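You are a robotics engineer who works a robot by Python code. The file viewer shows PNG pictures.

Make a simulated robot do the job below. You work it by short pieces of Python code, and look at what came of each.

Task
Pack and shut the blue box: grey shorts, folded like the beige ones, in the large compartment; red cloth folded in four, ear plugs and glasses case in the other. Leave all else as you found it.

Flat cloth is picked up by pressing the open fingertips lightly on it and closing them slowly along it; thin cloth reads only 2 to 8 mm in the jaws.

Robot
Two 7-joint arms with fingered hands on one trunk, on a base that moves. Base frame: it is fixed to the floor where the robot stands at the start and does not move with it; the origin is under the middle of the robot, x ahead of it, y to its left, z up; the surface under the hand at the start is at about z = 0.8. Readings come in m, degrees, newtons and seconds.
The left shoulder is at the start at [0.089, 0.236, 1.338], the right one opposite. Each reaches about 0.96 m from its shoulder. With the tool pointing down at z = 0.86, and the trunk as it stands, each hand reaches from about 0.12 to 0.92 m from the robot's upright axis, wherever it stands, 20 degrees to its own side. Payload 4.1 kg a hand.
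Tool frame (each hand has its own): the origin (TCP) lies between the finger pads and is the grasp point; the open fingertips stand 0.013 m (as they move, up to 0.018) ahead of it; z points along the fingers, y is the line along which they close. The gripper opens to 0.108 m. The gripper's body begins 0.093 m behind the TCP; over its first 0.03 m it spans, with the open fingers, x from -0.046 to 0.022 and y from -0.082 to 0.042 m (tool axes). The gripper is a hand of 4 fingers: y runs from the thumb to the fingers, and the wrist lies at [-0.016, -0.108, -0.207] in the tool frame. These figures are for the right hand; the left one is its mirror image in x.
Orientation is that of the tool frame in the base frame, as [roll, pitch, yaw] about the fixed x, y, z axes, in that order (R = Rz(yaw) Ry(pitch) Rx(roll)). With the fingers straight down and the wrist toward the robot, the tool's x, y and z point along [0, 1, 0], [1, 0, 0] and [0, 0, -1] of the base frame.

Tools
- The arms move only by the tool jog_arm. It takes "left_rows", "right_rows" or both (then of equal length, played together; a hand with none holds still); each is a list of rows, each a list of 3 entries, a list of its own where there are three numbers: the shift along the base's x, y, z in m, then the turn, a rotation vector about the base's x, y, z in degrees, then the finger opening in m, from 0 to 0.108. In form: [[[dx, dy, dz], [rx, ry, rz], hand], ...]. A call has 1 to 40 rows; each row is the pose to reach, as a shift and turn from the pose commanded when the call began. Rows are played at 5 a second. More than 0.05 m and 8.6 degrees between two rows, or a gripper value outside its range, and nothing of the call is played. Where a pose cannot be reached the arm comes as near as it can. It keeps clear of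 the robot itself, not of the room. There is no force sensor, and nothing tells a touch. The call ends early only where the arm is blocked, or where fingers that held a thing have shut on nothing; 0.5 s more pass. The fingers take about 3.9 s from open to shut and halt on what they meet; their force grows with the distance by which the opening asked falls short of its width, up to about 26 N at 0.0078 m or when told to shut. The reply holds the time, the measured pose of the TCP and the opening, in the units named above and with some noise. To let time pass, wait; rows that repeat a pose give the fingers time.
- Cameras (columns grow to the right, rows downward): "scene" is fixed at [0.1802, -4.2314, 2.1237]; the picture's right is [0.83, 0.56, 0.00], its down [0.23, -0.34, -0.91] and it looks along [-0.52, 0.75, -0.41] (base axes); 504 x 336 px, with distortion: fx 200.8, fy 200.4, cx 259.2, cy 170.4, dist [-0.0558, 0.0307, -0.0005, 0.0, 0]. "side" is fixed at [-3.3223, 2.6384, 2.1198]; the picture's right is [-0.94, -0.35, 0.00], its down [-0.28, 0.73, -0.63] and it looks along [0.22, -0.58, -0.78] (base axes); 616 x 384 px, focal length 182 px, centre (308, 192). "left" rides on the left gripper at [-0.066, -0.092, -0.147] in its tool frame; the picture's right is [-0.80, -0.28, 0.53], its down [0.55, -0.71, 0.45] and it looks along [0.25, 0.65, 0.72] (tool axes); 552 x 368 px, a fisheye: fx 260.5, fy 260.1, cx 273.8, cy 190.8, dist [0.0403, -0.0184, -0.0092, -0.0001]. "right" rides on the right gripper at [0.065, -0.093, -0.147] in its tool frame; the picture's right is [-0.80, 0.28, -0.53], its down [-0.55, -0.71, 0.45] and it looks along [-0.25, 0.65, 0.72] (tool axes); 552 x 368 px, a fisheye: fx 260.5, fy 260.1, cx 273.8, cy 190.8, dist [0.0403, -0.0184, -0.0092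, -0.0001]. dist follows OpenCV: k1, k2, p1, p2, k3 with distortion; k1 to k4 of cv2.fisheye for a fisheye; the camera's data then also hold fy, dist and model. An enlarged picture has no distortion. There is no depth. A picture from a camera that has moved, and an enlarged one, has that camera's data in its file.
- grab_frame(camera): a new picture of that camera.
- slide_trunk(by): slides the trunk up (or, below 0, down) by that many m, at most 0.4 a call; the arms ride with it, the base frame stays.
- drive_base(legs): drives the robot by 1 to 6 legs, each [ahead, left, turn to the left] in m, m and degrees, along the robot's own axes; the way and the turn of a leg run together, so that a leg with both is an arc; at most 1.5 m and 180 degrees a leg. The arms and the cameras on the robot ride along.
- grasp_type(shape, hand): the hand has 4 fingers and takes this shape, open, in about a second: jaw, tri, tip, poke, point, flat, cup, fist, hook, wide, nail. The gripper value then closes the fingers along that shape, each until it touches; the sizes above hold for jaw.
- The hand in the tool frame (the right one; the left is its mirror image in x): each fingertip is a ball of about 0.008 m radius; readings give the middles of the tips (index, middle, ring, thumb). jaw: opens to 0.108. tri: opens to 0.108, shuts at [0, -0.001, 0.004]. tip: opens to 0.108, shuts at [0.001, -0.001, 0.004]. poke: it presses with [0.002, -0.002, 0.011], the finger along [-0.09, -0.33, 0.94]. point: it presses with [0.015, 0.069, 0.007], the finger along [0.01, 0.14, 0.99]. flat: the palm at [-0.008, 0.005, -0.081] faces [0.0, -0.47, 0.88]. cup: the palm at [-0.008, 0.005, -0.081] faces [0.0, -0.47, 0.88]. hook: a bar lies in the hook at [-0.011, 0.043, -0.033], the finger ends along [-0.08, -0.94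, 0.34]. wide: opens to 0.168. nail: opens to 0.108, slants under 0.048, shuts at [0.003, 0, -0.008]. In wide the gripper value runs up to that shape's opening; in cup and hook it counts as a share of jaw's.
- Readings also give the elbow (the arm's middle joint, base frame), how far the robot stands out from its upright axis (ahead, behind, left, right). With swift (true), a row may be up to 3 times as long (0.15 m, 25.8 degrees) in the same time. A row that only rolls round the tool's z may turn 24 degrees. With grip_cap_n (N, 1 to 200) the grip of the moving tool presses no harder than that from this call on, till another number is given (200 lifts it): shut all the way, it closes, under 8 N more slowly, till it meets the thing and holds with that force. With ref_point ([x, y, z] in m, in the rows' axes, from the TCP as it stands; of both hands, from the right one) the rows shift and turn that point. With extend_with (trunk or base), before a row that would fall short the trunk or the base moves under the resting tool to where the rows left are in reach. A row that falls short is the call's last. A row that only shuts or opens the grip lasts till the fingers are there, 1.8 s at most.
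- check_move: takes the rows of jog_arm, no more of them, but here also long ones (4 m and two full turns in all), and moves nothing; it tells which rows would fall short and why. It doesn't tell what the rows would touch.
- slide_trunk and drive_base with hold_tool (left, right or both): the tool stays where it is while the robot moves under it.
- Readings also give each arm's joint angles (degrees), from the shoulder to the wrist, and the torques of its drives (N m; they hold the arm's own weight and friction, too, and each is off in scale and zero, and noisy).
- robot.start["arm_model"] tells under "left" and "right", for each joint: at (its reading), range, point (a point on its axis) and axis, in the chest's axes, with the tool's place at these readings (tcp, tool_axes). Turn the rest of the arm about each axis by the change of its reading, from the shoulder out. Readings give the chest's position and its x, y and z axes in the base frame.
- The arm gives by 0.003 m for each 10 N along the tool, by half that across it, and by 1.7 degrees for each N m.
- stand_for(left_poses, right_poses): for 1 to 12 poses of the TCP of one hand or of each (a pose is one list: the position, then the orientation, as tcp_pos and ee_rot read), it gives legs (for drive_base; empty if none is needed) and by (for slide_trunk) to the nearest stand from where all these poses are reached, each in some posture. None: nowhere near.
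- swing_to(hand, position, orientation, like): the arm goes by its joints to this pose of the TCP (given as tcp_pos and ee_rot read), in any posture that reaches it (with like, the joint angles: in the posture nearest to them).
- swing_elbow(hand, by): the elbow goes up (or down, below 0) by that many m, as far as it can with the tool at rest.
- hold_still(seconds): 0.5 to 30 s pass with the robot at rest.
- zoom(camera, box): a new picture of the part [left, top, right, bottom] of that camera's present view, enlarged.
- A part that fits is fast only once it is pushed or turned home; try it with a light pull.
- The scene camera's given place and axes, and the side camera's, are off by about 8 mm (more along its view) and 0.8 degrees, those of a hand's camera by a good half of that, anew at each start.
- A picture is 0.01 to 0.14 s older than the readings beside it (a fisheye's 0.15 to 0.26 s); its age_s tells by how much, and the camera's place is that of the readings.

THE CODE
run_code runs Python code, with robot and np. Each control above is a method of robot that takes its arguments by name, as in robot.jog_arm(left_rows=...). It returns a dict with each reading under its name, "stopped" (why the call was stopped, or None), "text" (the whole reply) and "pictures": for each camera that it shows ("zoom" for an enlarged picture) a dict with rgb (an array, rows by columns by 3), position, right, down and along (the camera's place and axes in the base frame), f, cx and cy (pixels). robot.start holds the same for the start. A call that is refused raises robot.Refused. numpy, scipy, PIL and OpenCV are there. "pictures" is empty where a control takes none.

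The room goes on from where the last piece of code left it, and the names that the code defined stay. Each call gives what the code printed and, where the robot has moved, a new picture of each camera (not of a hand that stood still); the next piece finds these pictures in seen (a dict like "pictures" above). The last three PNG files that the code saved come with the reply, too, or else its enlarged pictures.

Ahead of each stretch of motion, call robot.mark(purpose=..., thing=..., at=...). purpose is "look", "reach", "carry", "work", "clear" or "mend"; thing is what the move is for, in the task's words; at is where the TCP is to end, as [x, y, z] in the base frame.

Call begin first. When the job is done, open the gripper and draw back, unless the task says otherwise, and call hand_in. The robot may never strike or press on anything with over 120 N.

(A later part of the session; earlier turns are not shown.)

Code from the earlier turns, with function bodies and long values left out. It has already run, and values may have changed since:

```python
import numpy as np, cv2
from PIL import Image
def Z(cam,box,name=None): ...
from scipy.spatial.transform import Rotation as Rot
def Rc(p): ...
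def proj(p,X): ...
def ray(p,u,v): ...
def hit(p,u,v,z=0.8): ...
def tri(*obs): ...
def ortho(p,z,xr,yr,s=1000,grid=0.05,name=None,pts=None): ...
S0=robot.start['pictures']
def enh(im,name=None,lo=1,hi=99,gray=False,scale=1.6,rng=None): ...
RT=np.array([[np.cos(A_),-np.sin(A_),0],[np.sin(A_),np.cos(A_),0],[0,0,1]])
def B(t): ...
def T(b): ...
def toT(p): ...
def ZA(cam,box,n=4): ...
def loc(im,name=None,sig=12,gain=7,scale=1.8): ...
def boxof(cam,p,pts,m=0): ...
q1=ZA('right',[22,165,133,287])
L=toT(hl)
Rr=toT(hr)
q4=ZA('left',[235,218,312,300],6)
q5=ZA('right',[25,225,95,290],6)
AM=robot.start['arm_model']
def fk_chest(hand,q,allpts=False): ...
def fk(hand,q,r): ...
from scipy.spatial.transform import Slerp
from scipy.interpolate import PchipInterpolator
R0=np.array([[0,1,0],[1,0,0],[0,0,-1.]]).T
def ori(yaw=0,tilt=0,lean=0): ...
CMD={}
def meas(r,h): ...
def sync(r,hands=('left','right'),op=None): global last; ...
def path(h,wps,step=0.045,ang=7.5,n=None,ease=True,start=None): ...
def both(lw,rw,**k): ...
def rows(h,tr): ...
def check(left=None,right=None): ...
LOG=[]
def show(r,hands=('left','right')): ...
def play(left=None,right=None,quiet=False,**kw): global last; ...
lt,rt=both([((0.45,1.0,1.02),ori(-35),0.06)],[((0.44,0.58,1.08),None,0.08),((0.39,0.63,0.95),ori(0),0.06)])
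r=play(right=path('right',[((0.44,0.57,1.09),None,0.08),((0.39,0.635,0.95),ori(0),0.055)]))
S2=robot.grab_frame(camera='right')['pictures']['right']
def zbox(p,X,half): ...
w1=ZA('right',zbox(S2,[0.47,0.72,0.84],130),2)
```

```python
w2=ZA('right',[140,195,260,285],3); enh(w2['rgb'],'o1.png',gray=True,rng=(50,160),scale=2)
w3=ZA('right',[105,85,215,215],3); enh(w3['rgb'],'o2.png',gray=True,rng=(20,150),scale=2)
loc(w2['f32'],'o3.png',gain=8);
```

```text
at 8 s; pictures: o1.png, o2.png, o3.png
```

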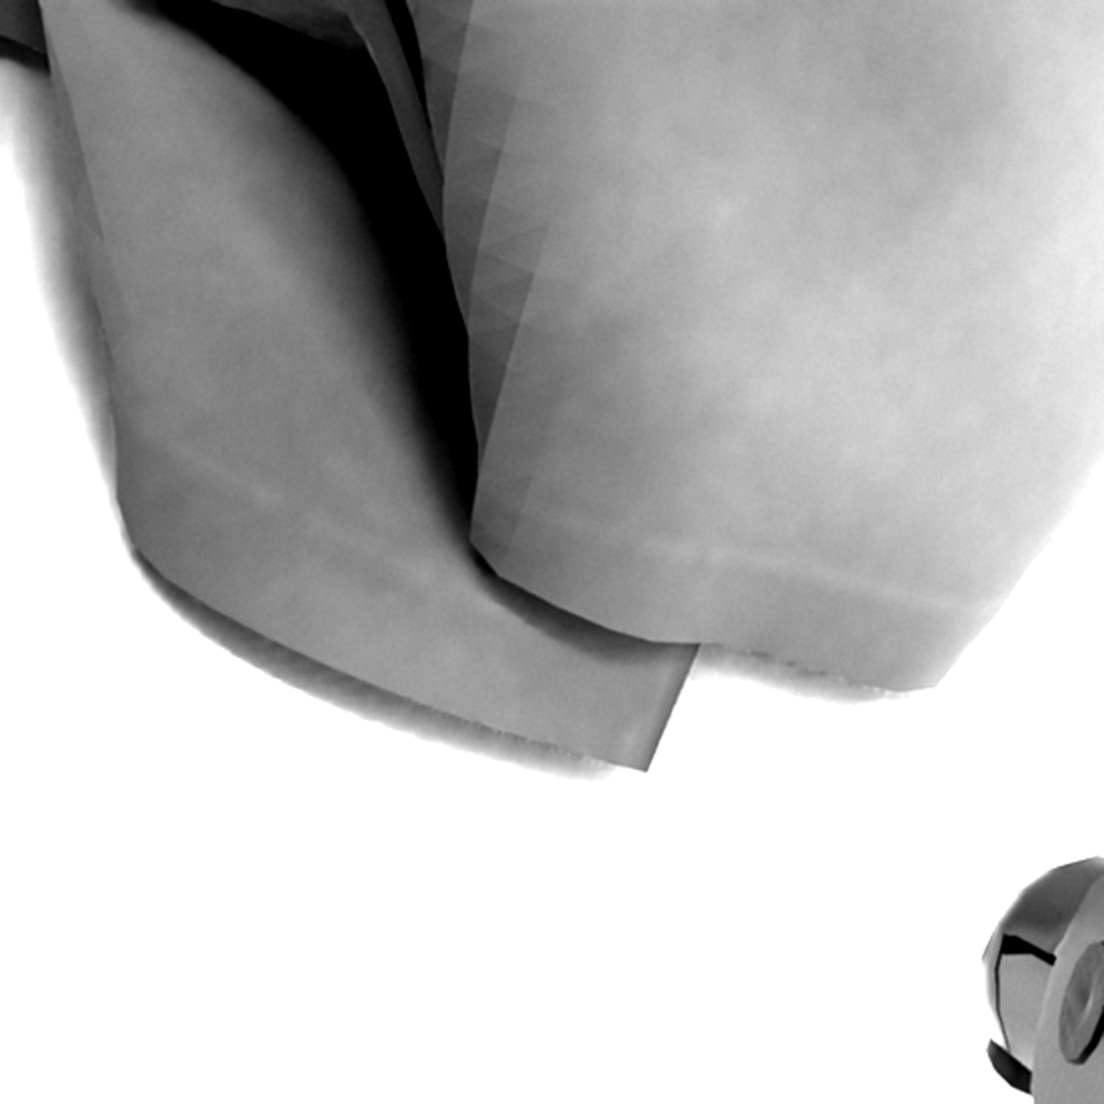

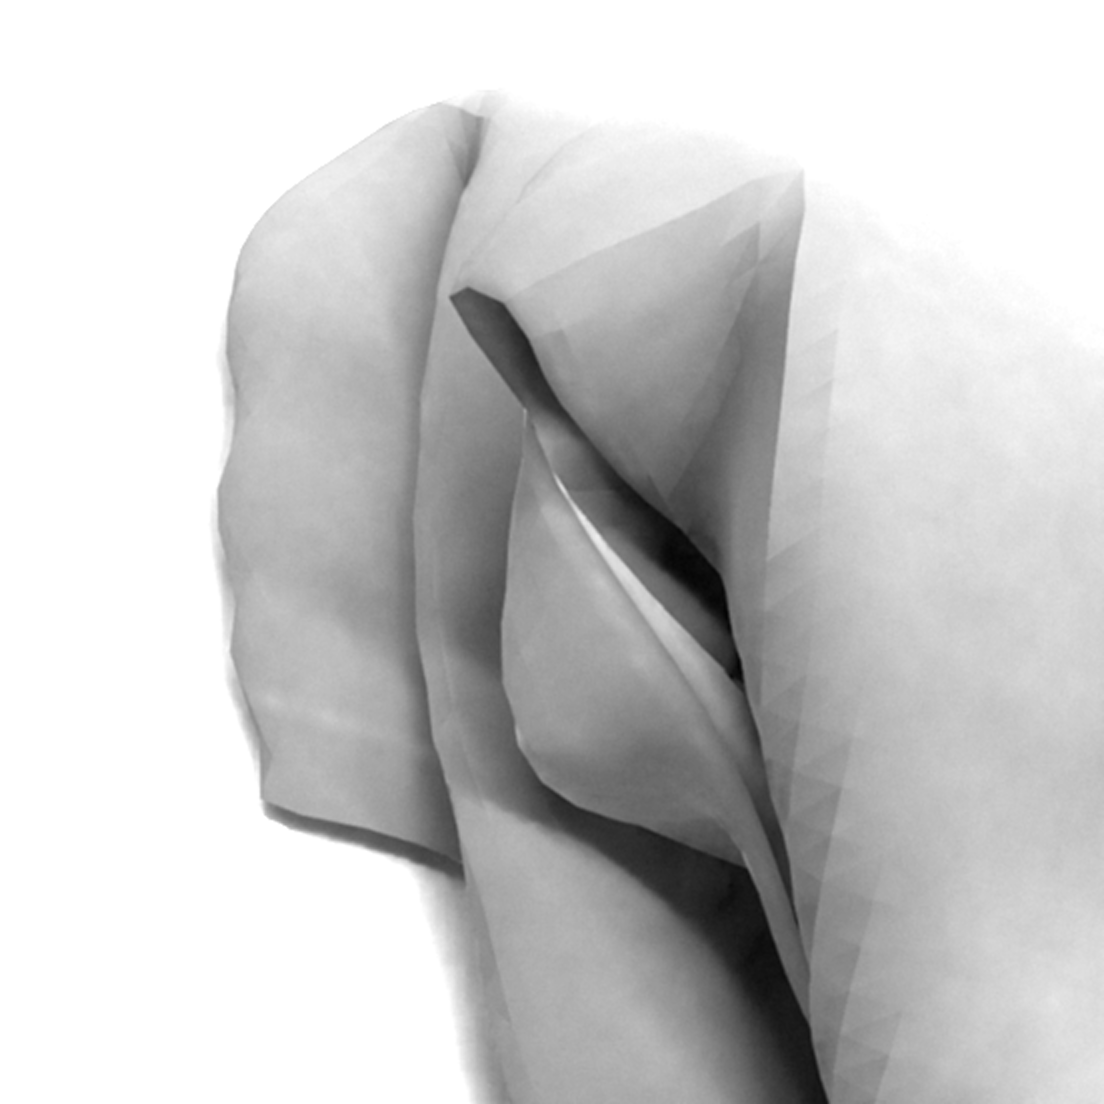

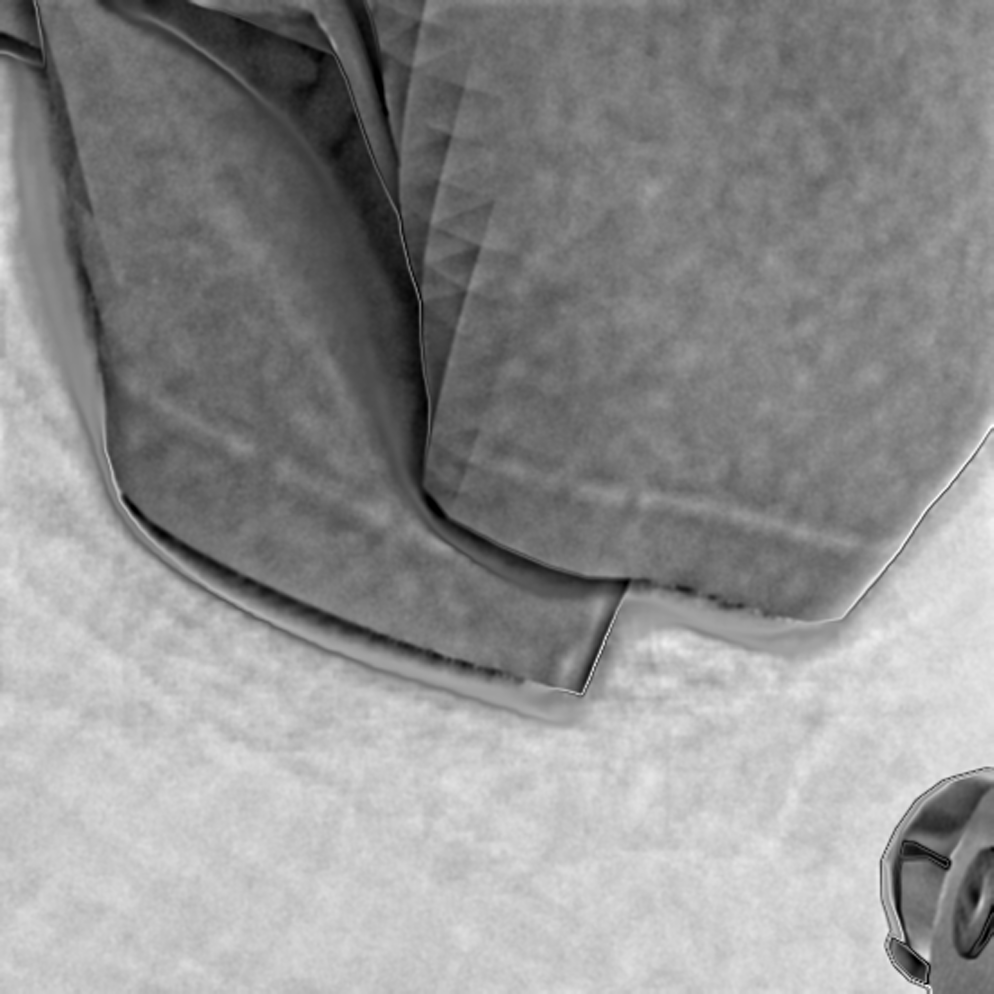

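```python
W2=toT(w2)
print('corner',tri((W2,647/2,771/2),(Rr,574/2,820/2)),tri((W2,647/2,771/2),(L,1046/2,702/2)))
print('p3',tri((toT(w3),262/2,800/2),(Rr,270/2,541/2)),tri((toT(w3),262/2,800/2),(L,475/2,779/2)))
print('notch',tri((toT(w3),803/2,172/2),(Rr,410/2,327/2)),tri((toT(w3),803/2,172/2),(L,457/2,548/2)))
ortho(W2,0.806,(0.35,0.47),(0.58,0.76),s=5000,grid=0.02,name='o1.png')
def tips_overlay(h,r,name,box):
    p=Z(h,box); pT,R=meas(r,h); im=cv2.resize(p['rgb'],None,fx=1.6,fy=1.6)
    for t in r[h+'_fingertips']:
        X=B(pT+R@np.array(t)); u,v=proj(p,X); d=(X-p['position'])@p['along']
        cv2.circle(im,(int(u*1.6),int(v*1.6)),int(0.008/d*p['f']*1.6),(255,0,0),1)
    Image.fromarray(im).save(name); return p
tips_overlay('right',last,'o2.png',[225,175,345,325]);
```

```text
corner (array([0.3933, 0.6406, 0.8149]), array([0.0004, 0.0004])) (array([0.3894, 0.6445, 0.819 ]), array([0.0038, 0.0038]))
p3 (array([0.434 , 0.7872, 0.8077]), array([0.0002, 0.0002])) (array([0.4297, 0.7884, 0.8104]), array([0.0035, 0.0035]))
notch (array([0.4956, 0.7645, 0.9197]), array([0.0007, 0.0007])) (array([0.493 , 0.767 , 0.9196]), array([0.0031, 0.0031]))
at 8 s; pictures: o1.png, o2.png
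```

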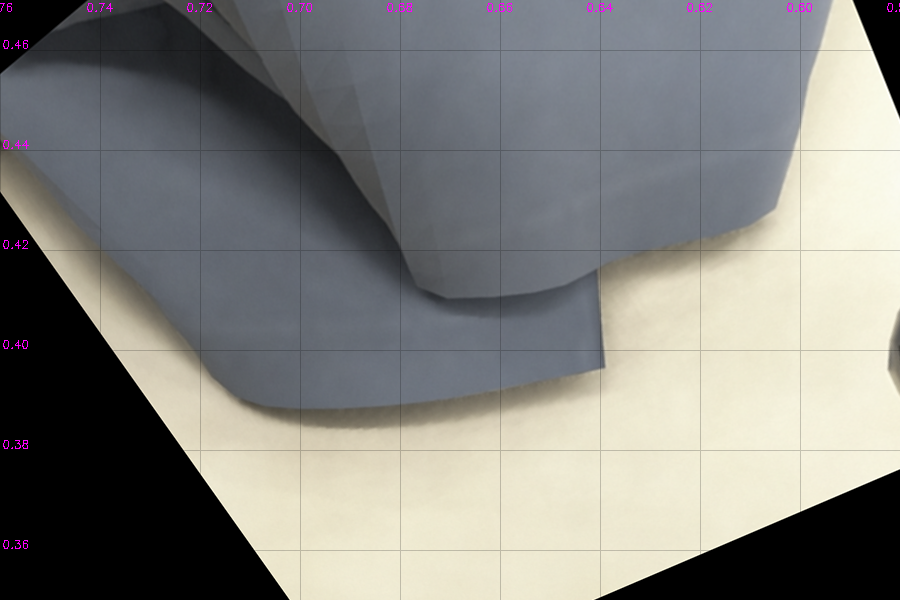

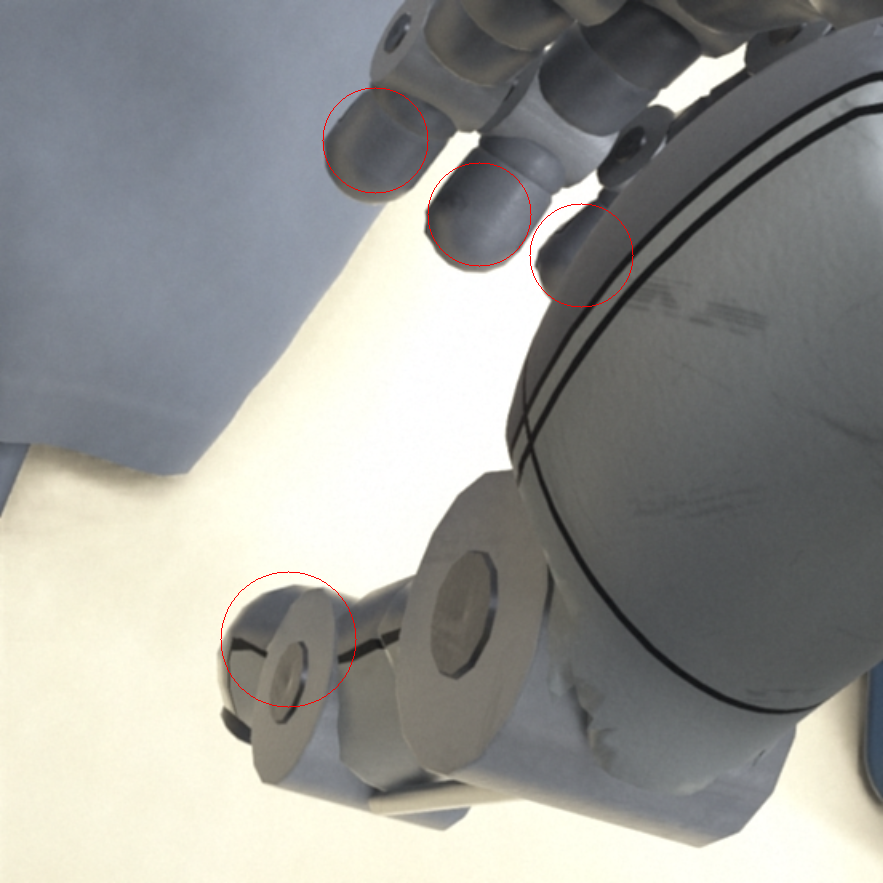

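```python
ortho(toT(w3),0.807,(0.40,0.62),(0.72,0.90),s=4000,grid=0.02,name='o1.png')
lz=ZA('left',[448,195,510,270],2)
ortho(toT(lz),0.807,(0.40,0.62),(0.72,0.90),s=4000,grid=0.02,name='o2.png')
ortho(toT(q1),0.807,(0.40,0.62),(0.72,0.90),s=4000,grid=0.02,name='o3.png');
```

```text
at 8 s; pictures: o1.png, o2.png, o3.png
```

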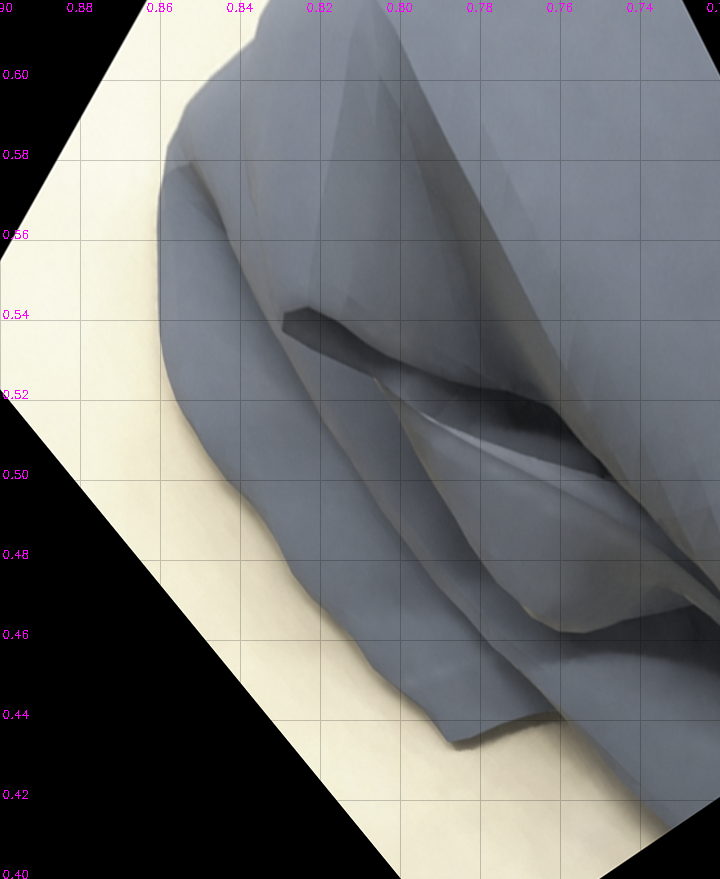

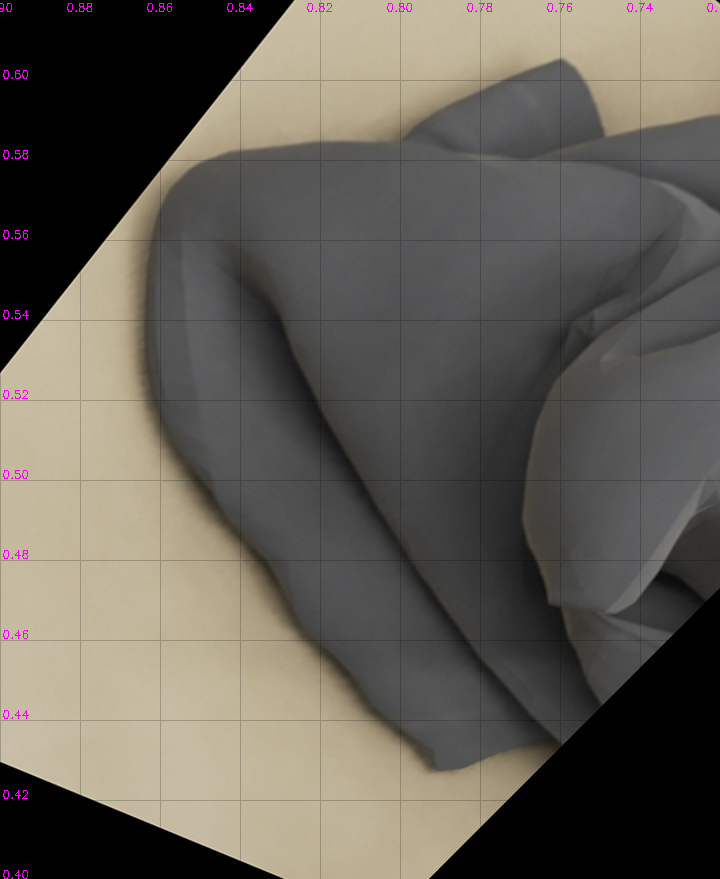

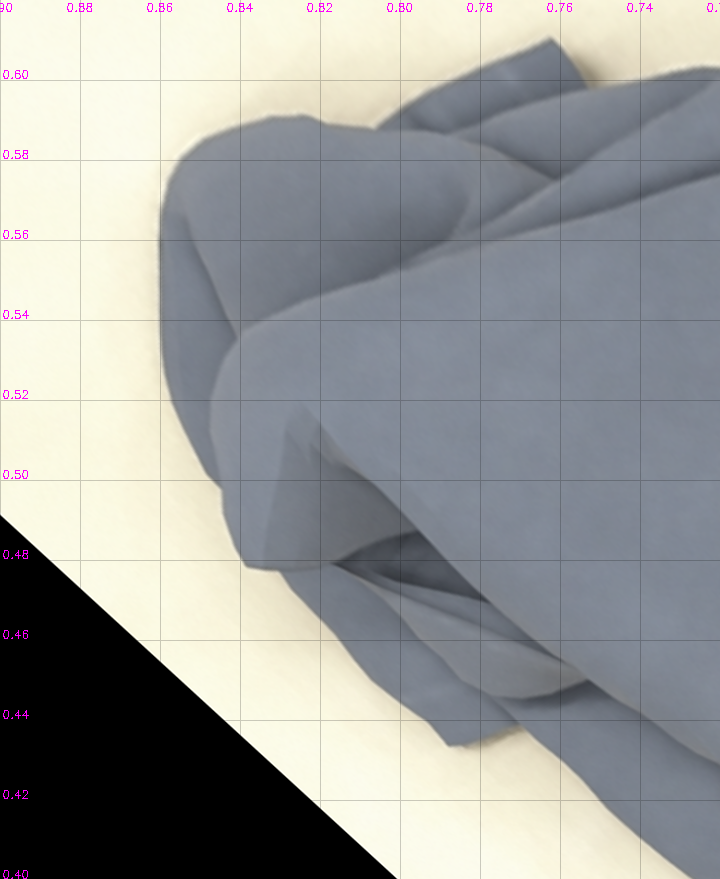

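```python
robot.mark(purpose='reach',thing='grey shorts',at=B([0.458,0.627,0.823]).tolist())
tr=path('right',[((0.445,0.624,0.885),ori(14,5),0.048),((0.458,0.627,0.823),None,0.048)],step=0.03)
r=play(right=tr)
p=Z('right',[170,130,370,340])
```

```text
right T [0.4574 0.6259 0.8262] err [-0.0006 -0.0011  0.0032] rot err 0.1 w 0.0485 q [30.5, 46.7, -73.6, 109.6, -0.1, -56.4, 76.6] tq [14.47, 10.54, 5.96, 5.29, -0.93, 0.37, 0.02] elbow [0.17 0.29 1.1 ]
t 9.3 stopped None
at 9 s; pictures: scene, right, side, 065_zoom.png
```

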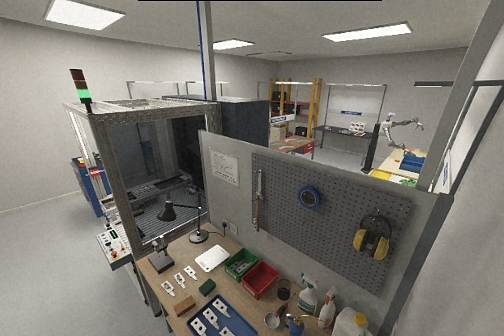

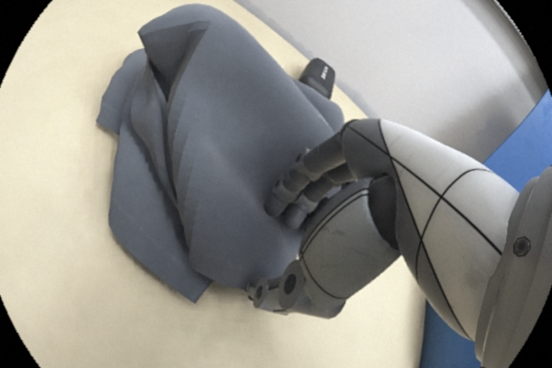

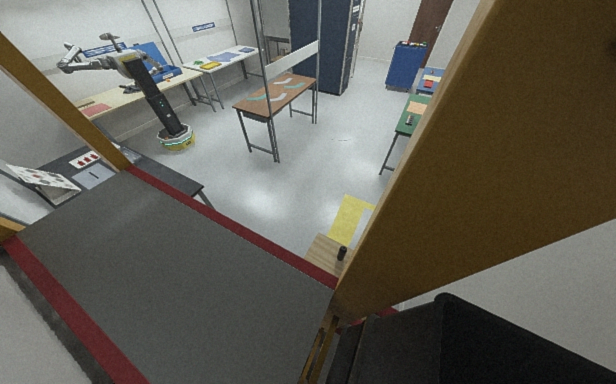

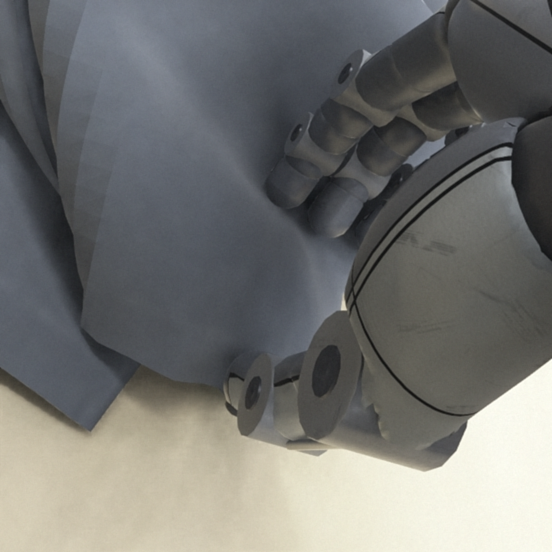

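```python
robot.mark(purpose='reach',thing='grey shorts',at=B([0.455,0.626,0.819]).tolist())
p0,Q,_=CMD['right']
tr=[[np.array([0.457,0.627,0.819]),Q,0.044]]+[[np.array([0.455,0.626,0.819]),Q,0.0]]
r=play(right=tr)
print(r['right_fingertips'])
p=Z('right',[170,130,370,340])
```

```text
right T [0.4546 0.6256 0.822 ] err [-0.0004 -0.0004  0.003 ] rot err 0.4 w 0.0258 q [29.7, 46.6, -73.4, 109.4, -1.0, -56.0, 76.8] tq [12.75, 12.16, 5.11, 5.37, -0.36, 0.04, -0.07] elbow [0.16 0.29 1.09]
t 10.3 stopped None
[[0.0077, 0.0166, 0.0017], [-0.0106, 0.0172, 0.0016], [-0.0269, 0.0211, -0.0003], [0.003, -0.0015, -0.0024]]
at 10 s; pictures: scene, right, side, 068_zoom.png
```

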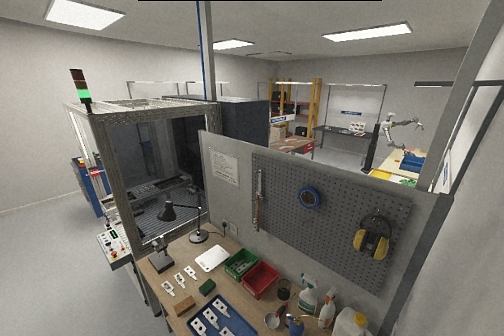

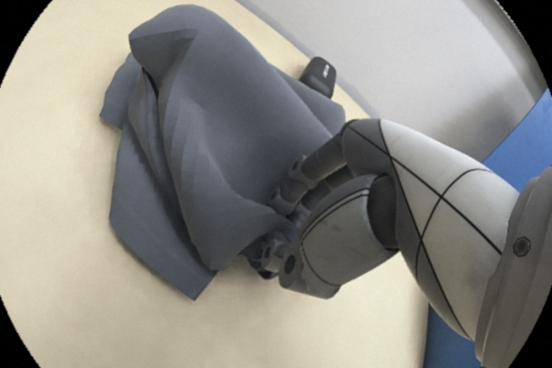

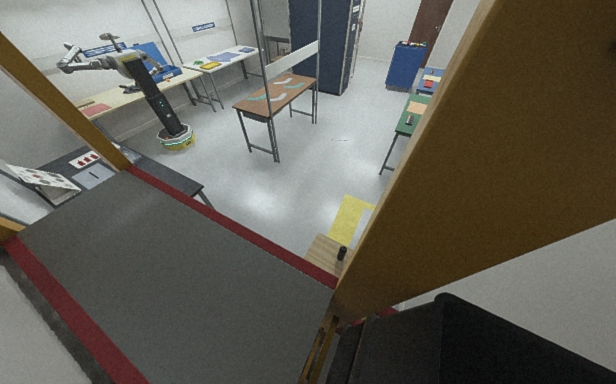

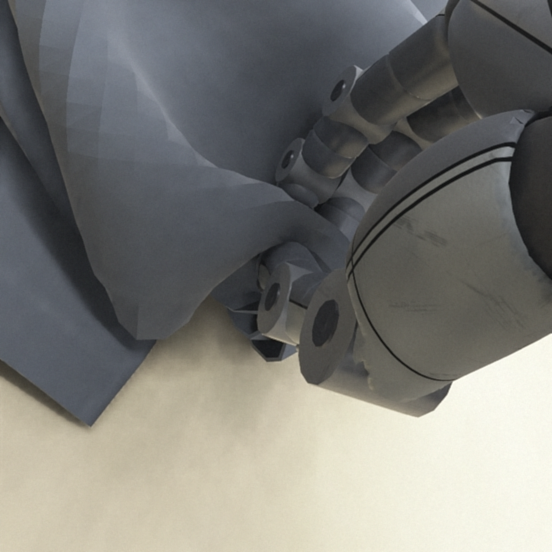

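```python
robot.mark(purpose='work',thing='grey shorts',at=B([0.48,0.57,1.08]).tolist())
tr=path('right',[((0.457,0.622,0.87),None,0.0),((0.48,0.57,1.08),ori(14,10),0.0)],step=0.03)
r=play(right=tr)
print(r['right_fingertips'])
lz=ZA('left',[400,120,552,300],1)
```

```text
right T [0.4786 0.5695 1.0808] err [-0.0014 -0.0005  0.0008] rot err 0.3 w 0.0076 q [45.8, 69.1, -61.2, 136.5, 25.8, -66.8, 73.1] tq [17.5, 14.93, 8.54, 3.22, -2.0, 0.48, 0.06] elbow [0.18 0.22 1.26]
t 12.8 stopped None
[[0.008, 0.0137, 0.0052], [-0.0113, 0.0134, 0.0051], [-0.0266, 0.0067, 0.0001], [0.002, -0.0026, -0.0005]]
at 13 s; pictures: scene, right, side, 071_zoom.png
```

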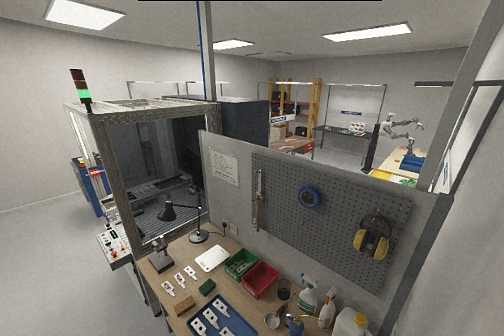

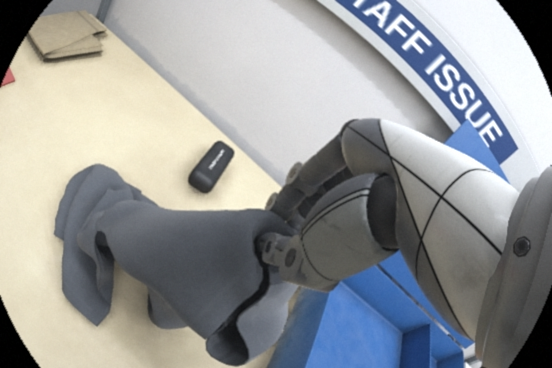

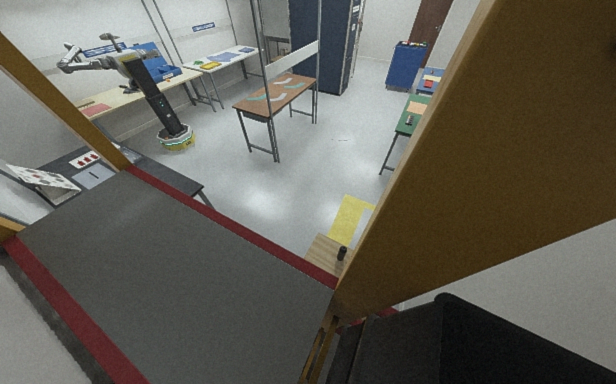

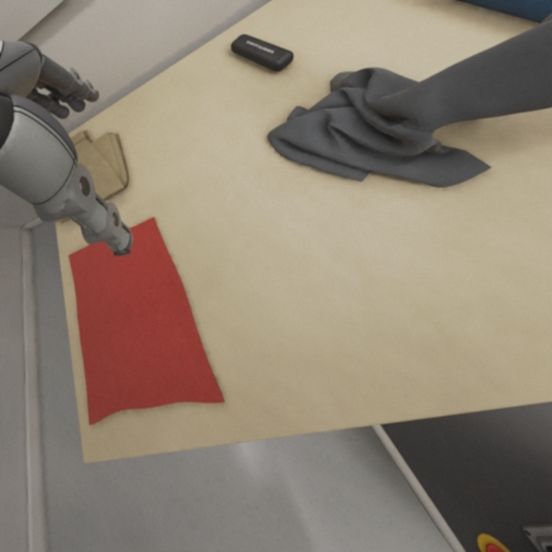

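```python
rz=ZA('right',[45,150,310,368],2); enh(rz['rgb'],'o1.png',gray=True,rng=(20,170),scale=2)
lz=ZA('left',[445,150,552,270],2); enh(lz['rgb'],'o2.png',gray=True,rng=(25,125),scale=2)
def ZF(cam,X,half,n=2):
    u,v=proj(S0[cam],B(X)); return ZA(cam,[int(u-half*1.5),int(v-half),int(u+half*1.5),int(v+half)],n)
sz=ZF('scene',[0.48,0.68,0.95],11); enh(sz['rgb'],'o3.png',scale=2);
```

```text
at 15 s; pictures: o1.png, o2.png, o3.png
```

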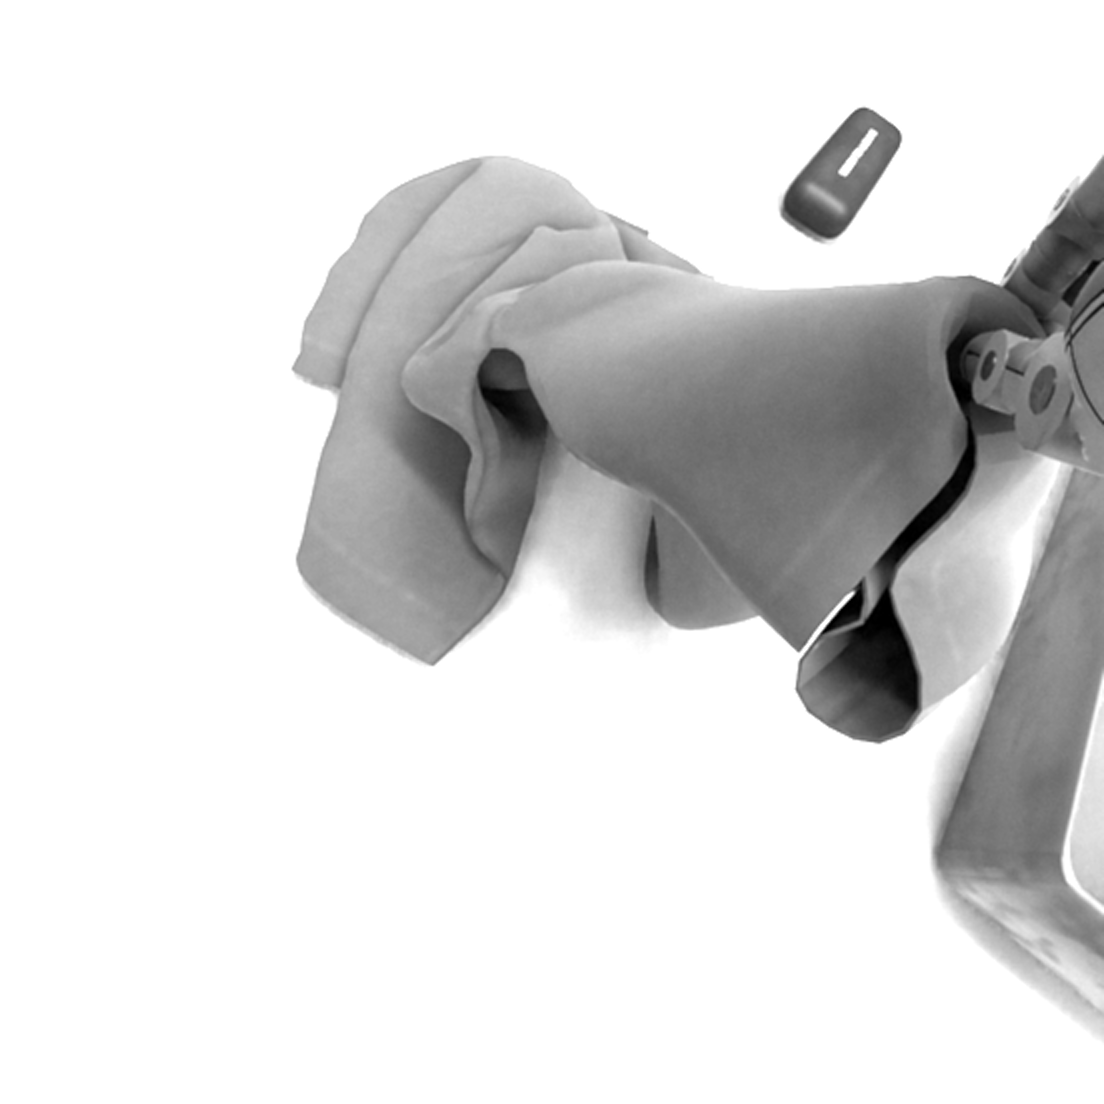

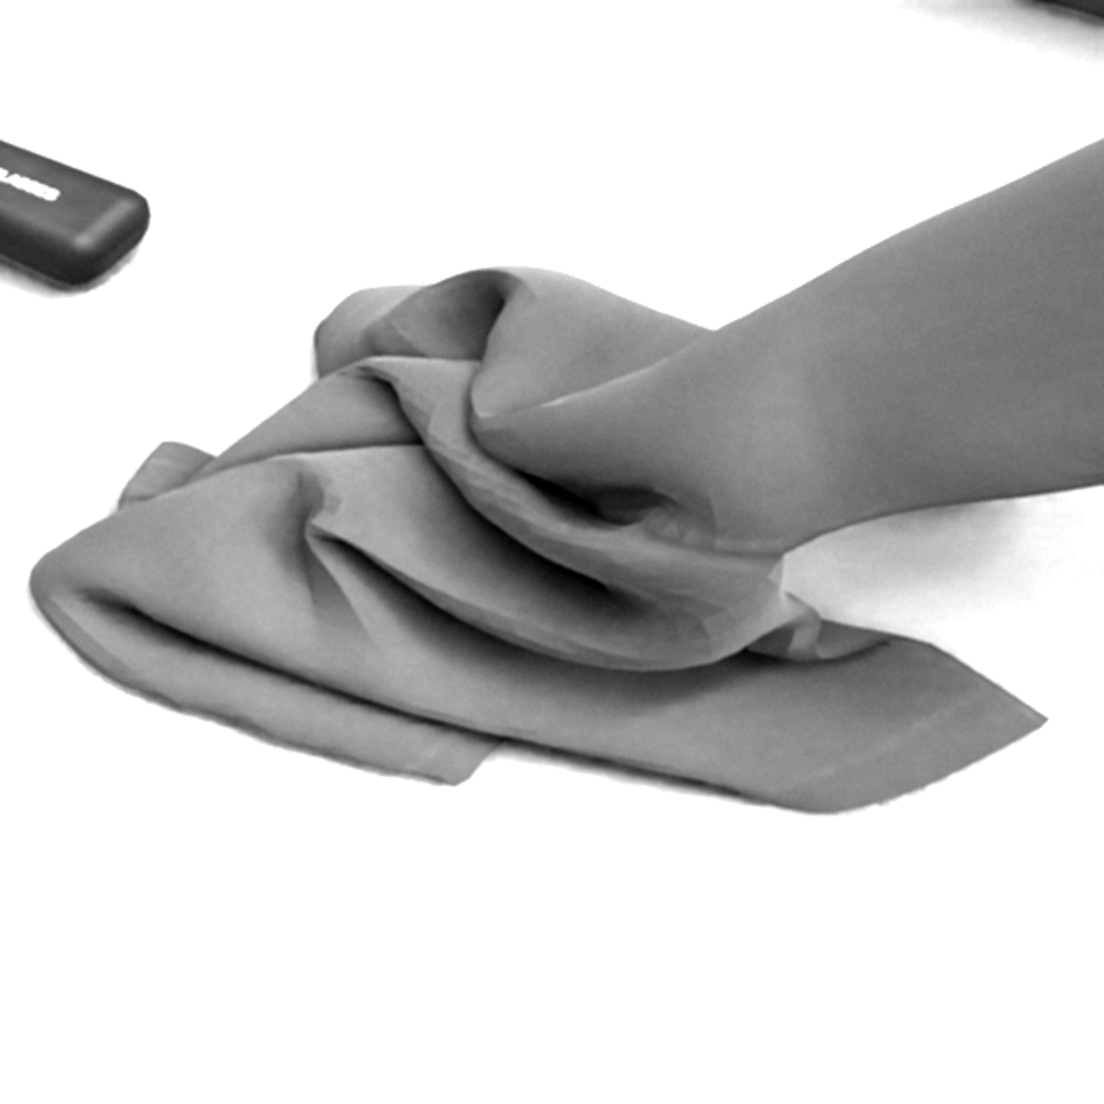

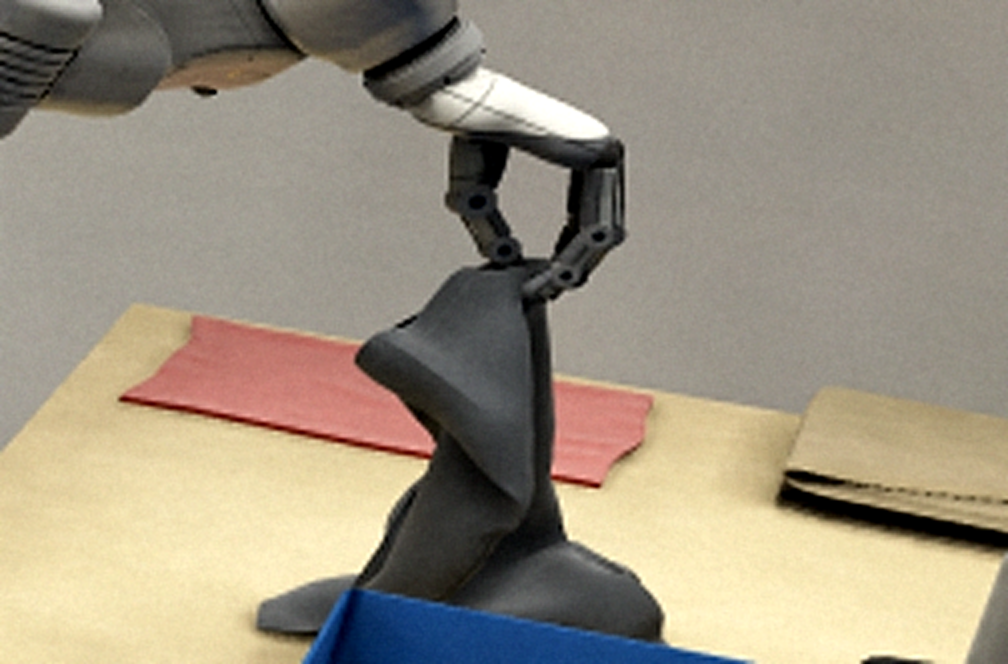

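```python
lt,rt=both([((0.42,1.04,1.10),ori(-20,15),0.05)],[((0.52,0.60,1.32),ori(14,30),0.0)],step=0.035)
c=check(lt,rt)
if 'every row' in c['text']:
    robot.mark(purpose='work',thing='grey shorts',at=B([0.52,0.60,1.32]).tolist())
    r=play(lt,rt)
    SL=robot.grab_frame(camera='left')['pictures']['left']
```

```text
CHECK every row is in reach
left fingertips at the last pose, as now bent (base frame): [[0.591, 0.946, 1.113], [0.6, 0.963, 1.113], [0.608, 0.979, 1.117], [0.493, 1.014, 1.083]]
right fingertips at the last pose, as now bent (base frame): [[0.603, 0.536, 1.324], [0.598, 0.522, 1.321], [0.595, 0.505, 1.323], [0.587, 0.535, 1.32]]
left T [0.4196 1.0401 1.1002] err [-0.0004  0.0001  0.0002] rot err 0.2 w 0.0499 q [27.9, 85.1, -49.5, 144.1, 20.7, -49.4, 69.5] tq [11.33, 12.44, 8.16, 2.93, -1.12, 0.42, -0.05] elbow [0.07 1.38 1.3 ]
right T [0.5186 0.5999 1.3201] err [-0.0014 -0.0001  0.0001] rot err 0.1 w 0.003 q [65.1, 72.6, -49.9, 139.3, 34.8, -71.6, 75.0] tq [20.15, 13.44, 9.57, -0.42, -2.18, 0.87, 0.16] elbow [0.22 0.23 1.35]
t 18.0 stopped None
at 18 s; pictures: scene, right, left, side
```

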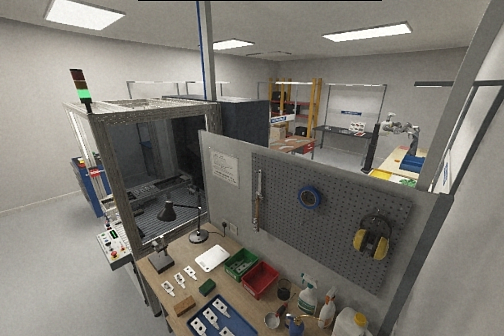

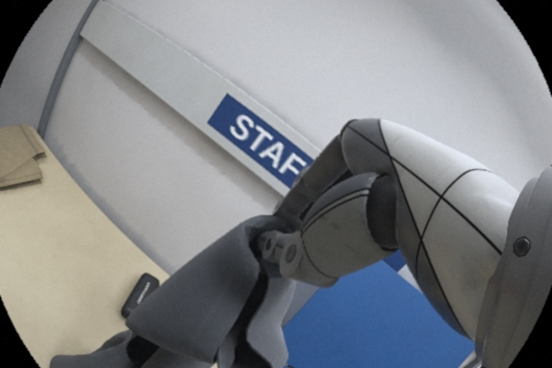

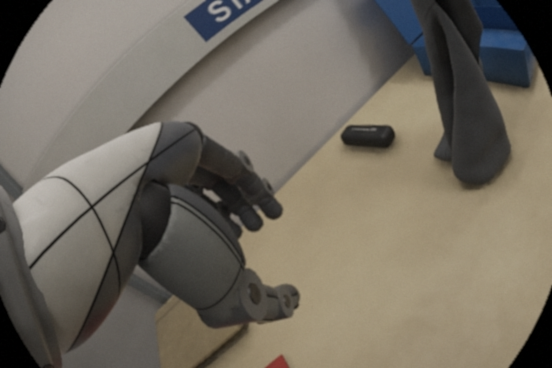

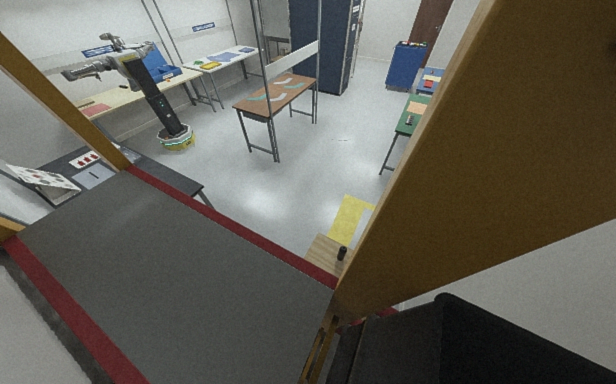

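```python
def upright(p,X,fov=50,size=900,name=None,rng=None):
    """re-render picture p as an upright pinhole view aimed at table point X"""
    o=np.array(p['position']); a=B(X)-o; a/=np.linalg.norm(a)
    rt_=np.cross(a,[0,0,1.]); rt_/=np.linalg.norm(rt_); dn=np.cross(a,rt_)
    f=size/2/np.tan(np.radians(fov/2)); q={'position':o,'right':rt_,'down':dn,'along':a,'f':f,'cx':size/2,'cy':size/2}
    uu,vv=np.meshgrid(np.arange(size),np.arange(size))
    D=o+((uu-size/2)/f)[...,None]*rt_+((vv-size/2)/f)[...,None]*dn+a
    uv=proj(p,D).astype(np.float32); q['rgb']=cv2.remap(p['rgb'],uv[...,0],uv[...,1],cv2.INTER_CUBIC)
    if name:
        if rng: enh(q['rgb'],name,gray=True,rng=rng,scale=1)
        else: Image.fromarray(q['rgb']).save(name)
    return toT(q)
lz=ZA('left',[390,0,552,200],2); U1=upright(lz,[0.52,0.63,1.0],fov=60,size=1000,name='o1.png',rng=(20,125))
rz=ZA('right',[20,220,300,368],2); enh(rz['rgb'],'o2.png',gray=True,rng=(20,170),scale=1.8)
u,v=proj(S0['scene'],B([0.52,0.62,1.05])); sz=ZA('scene',[int(u-20),int(v-15),int(u+20),int(v+15)],2); enh(sz['rgb'],'o3.png',scale=2,gray=True,rng=(10,150));
```

```text
at 20 s; pictures: o1.png, o2.png, o3.png
```

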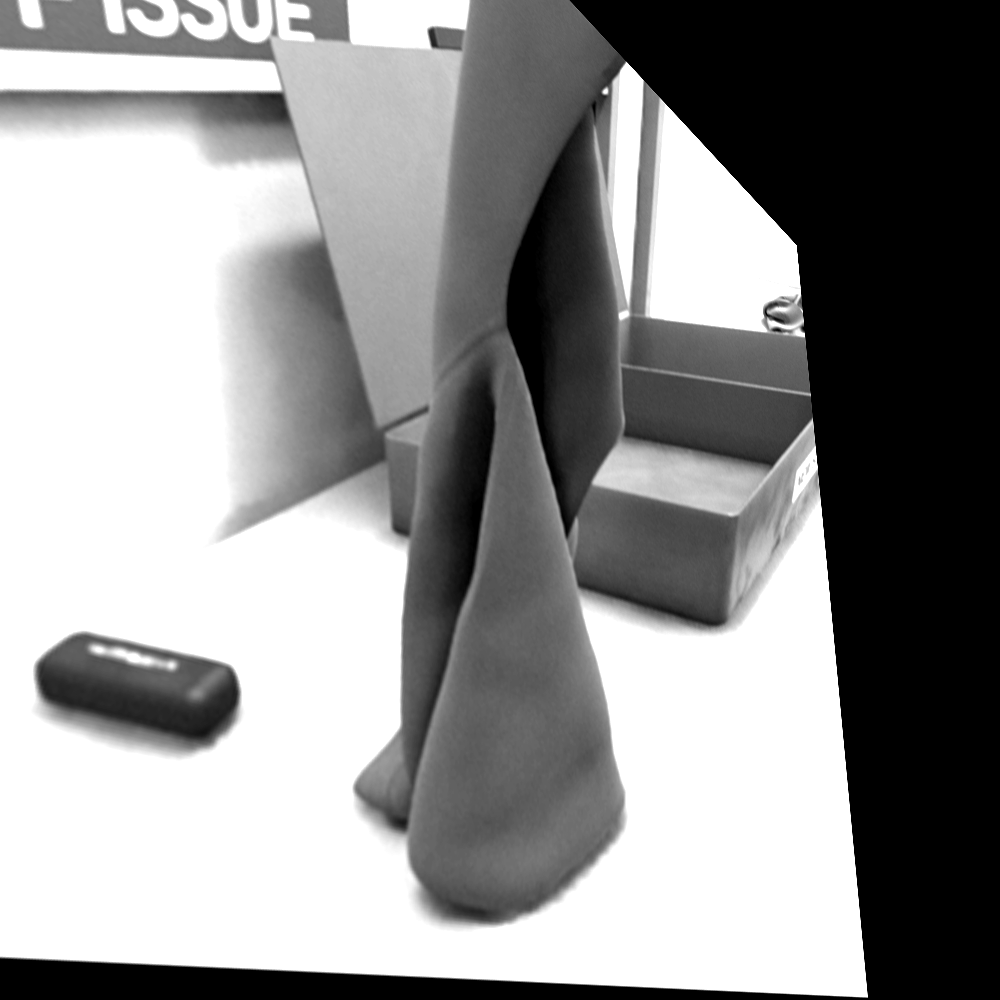

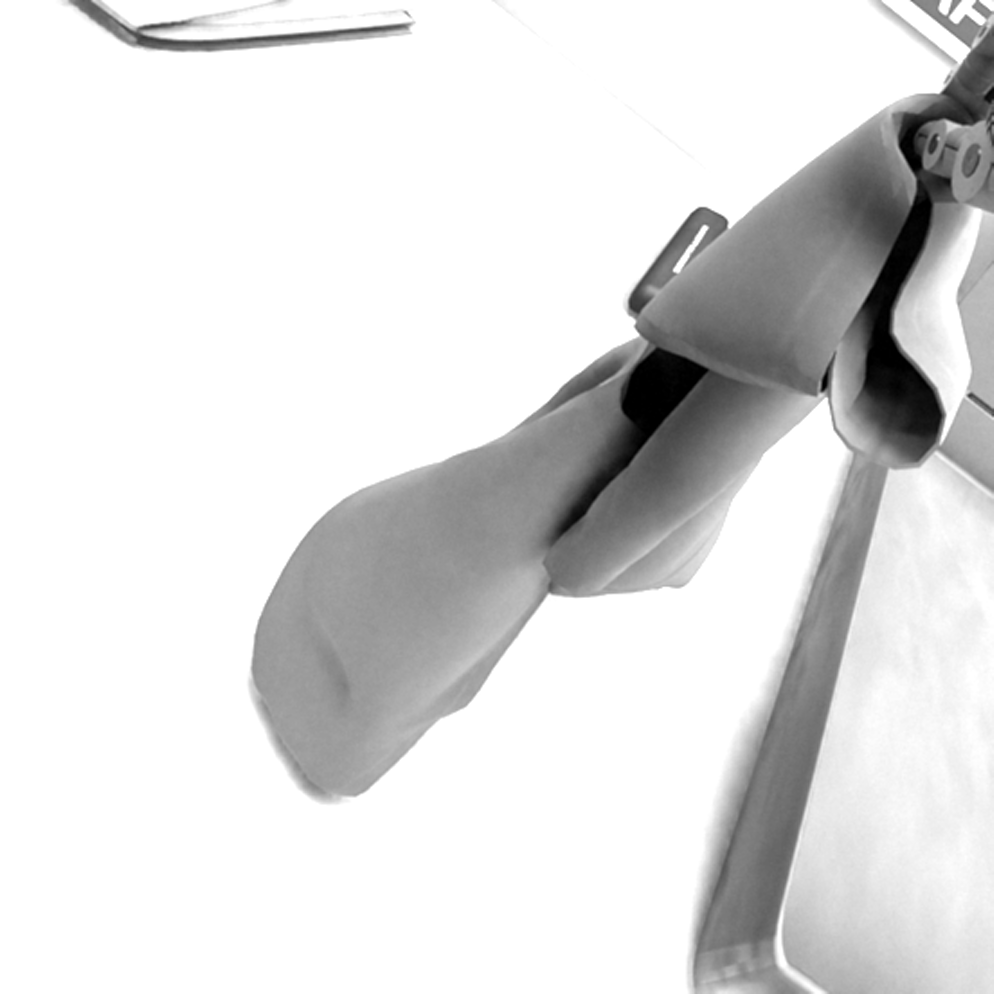

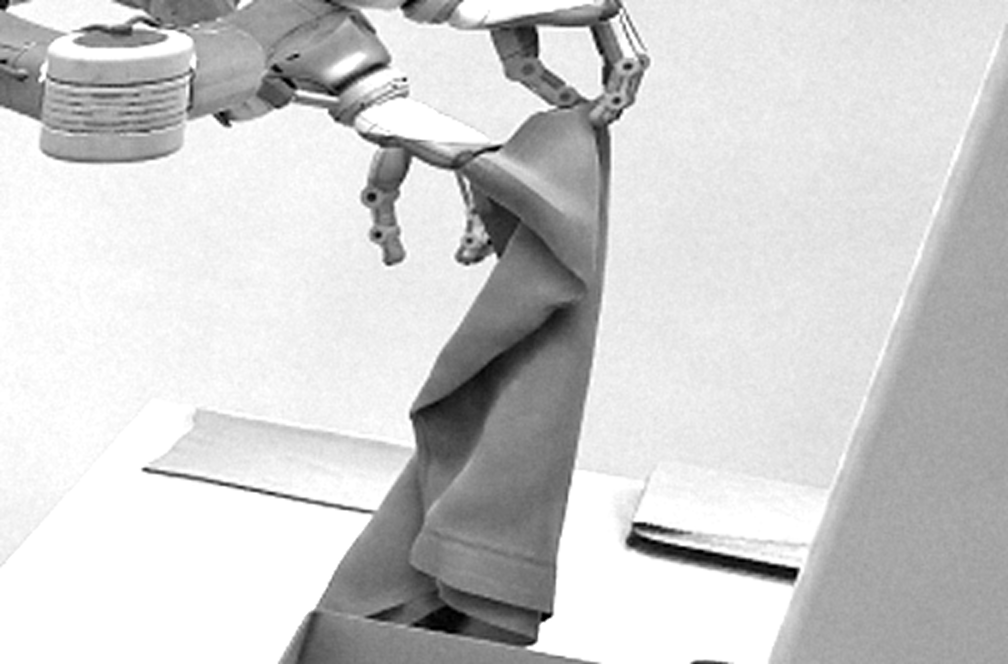

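```python
u,v=proj(S0['scene'],B([0.51,0.62,0.90])); sz2=ZA('scene',[int(u-10),int(v-7),int(u+10),int(v+7)],6); enh(sz2['f32'],'o1.png',scale=2,gray=True,rng=(10,110))
lz2=ZA('left',[425,110,520,200],4); U2=upright(lz2,[0.51,0.66,0.84],fov=26,size=1000,name='o2.png',rng=(25,110))
u,v=proj(S0['side'],B([0.51,0.62,1.0])); dz=ZA('side',[int(u-24),int(v-15),int(u+24),int(v+15)],2); enh(dz['rgb'],'o3.png',scale=1.6);
```

```text
at 20 s; pictures: o1.png, o2.png, o3.png
```

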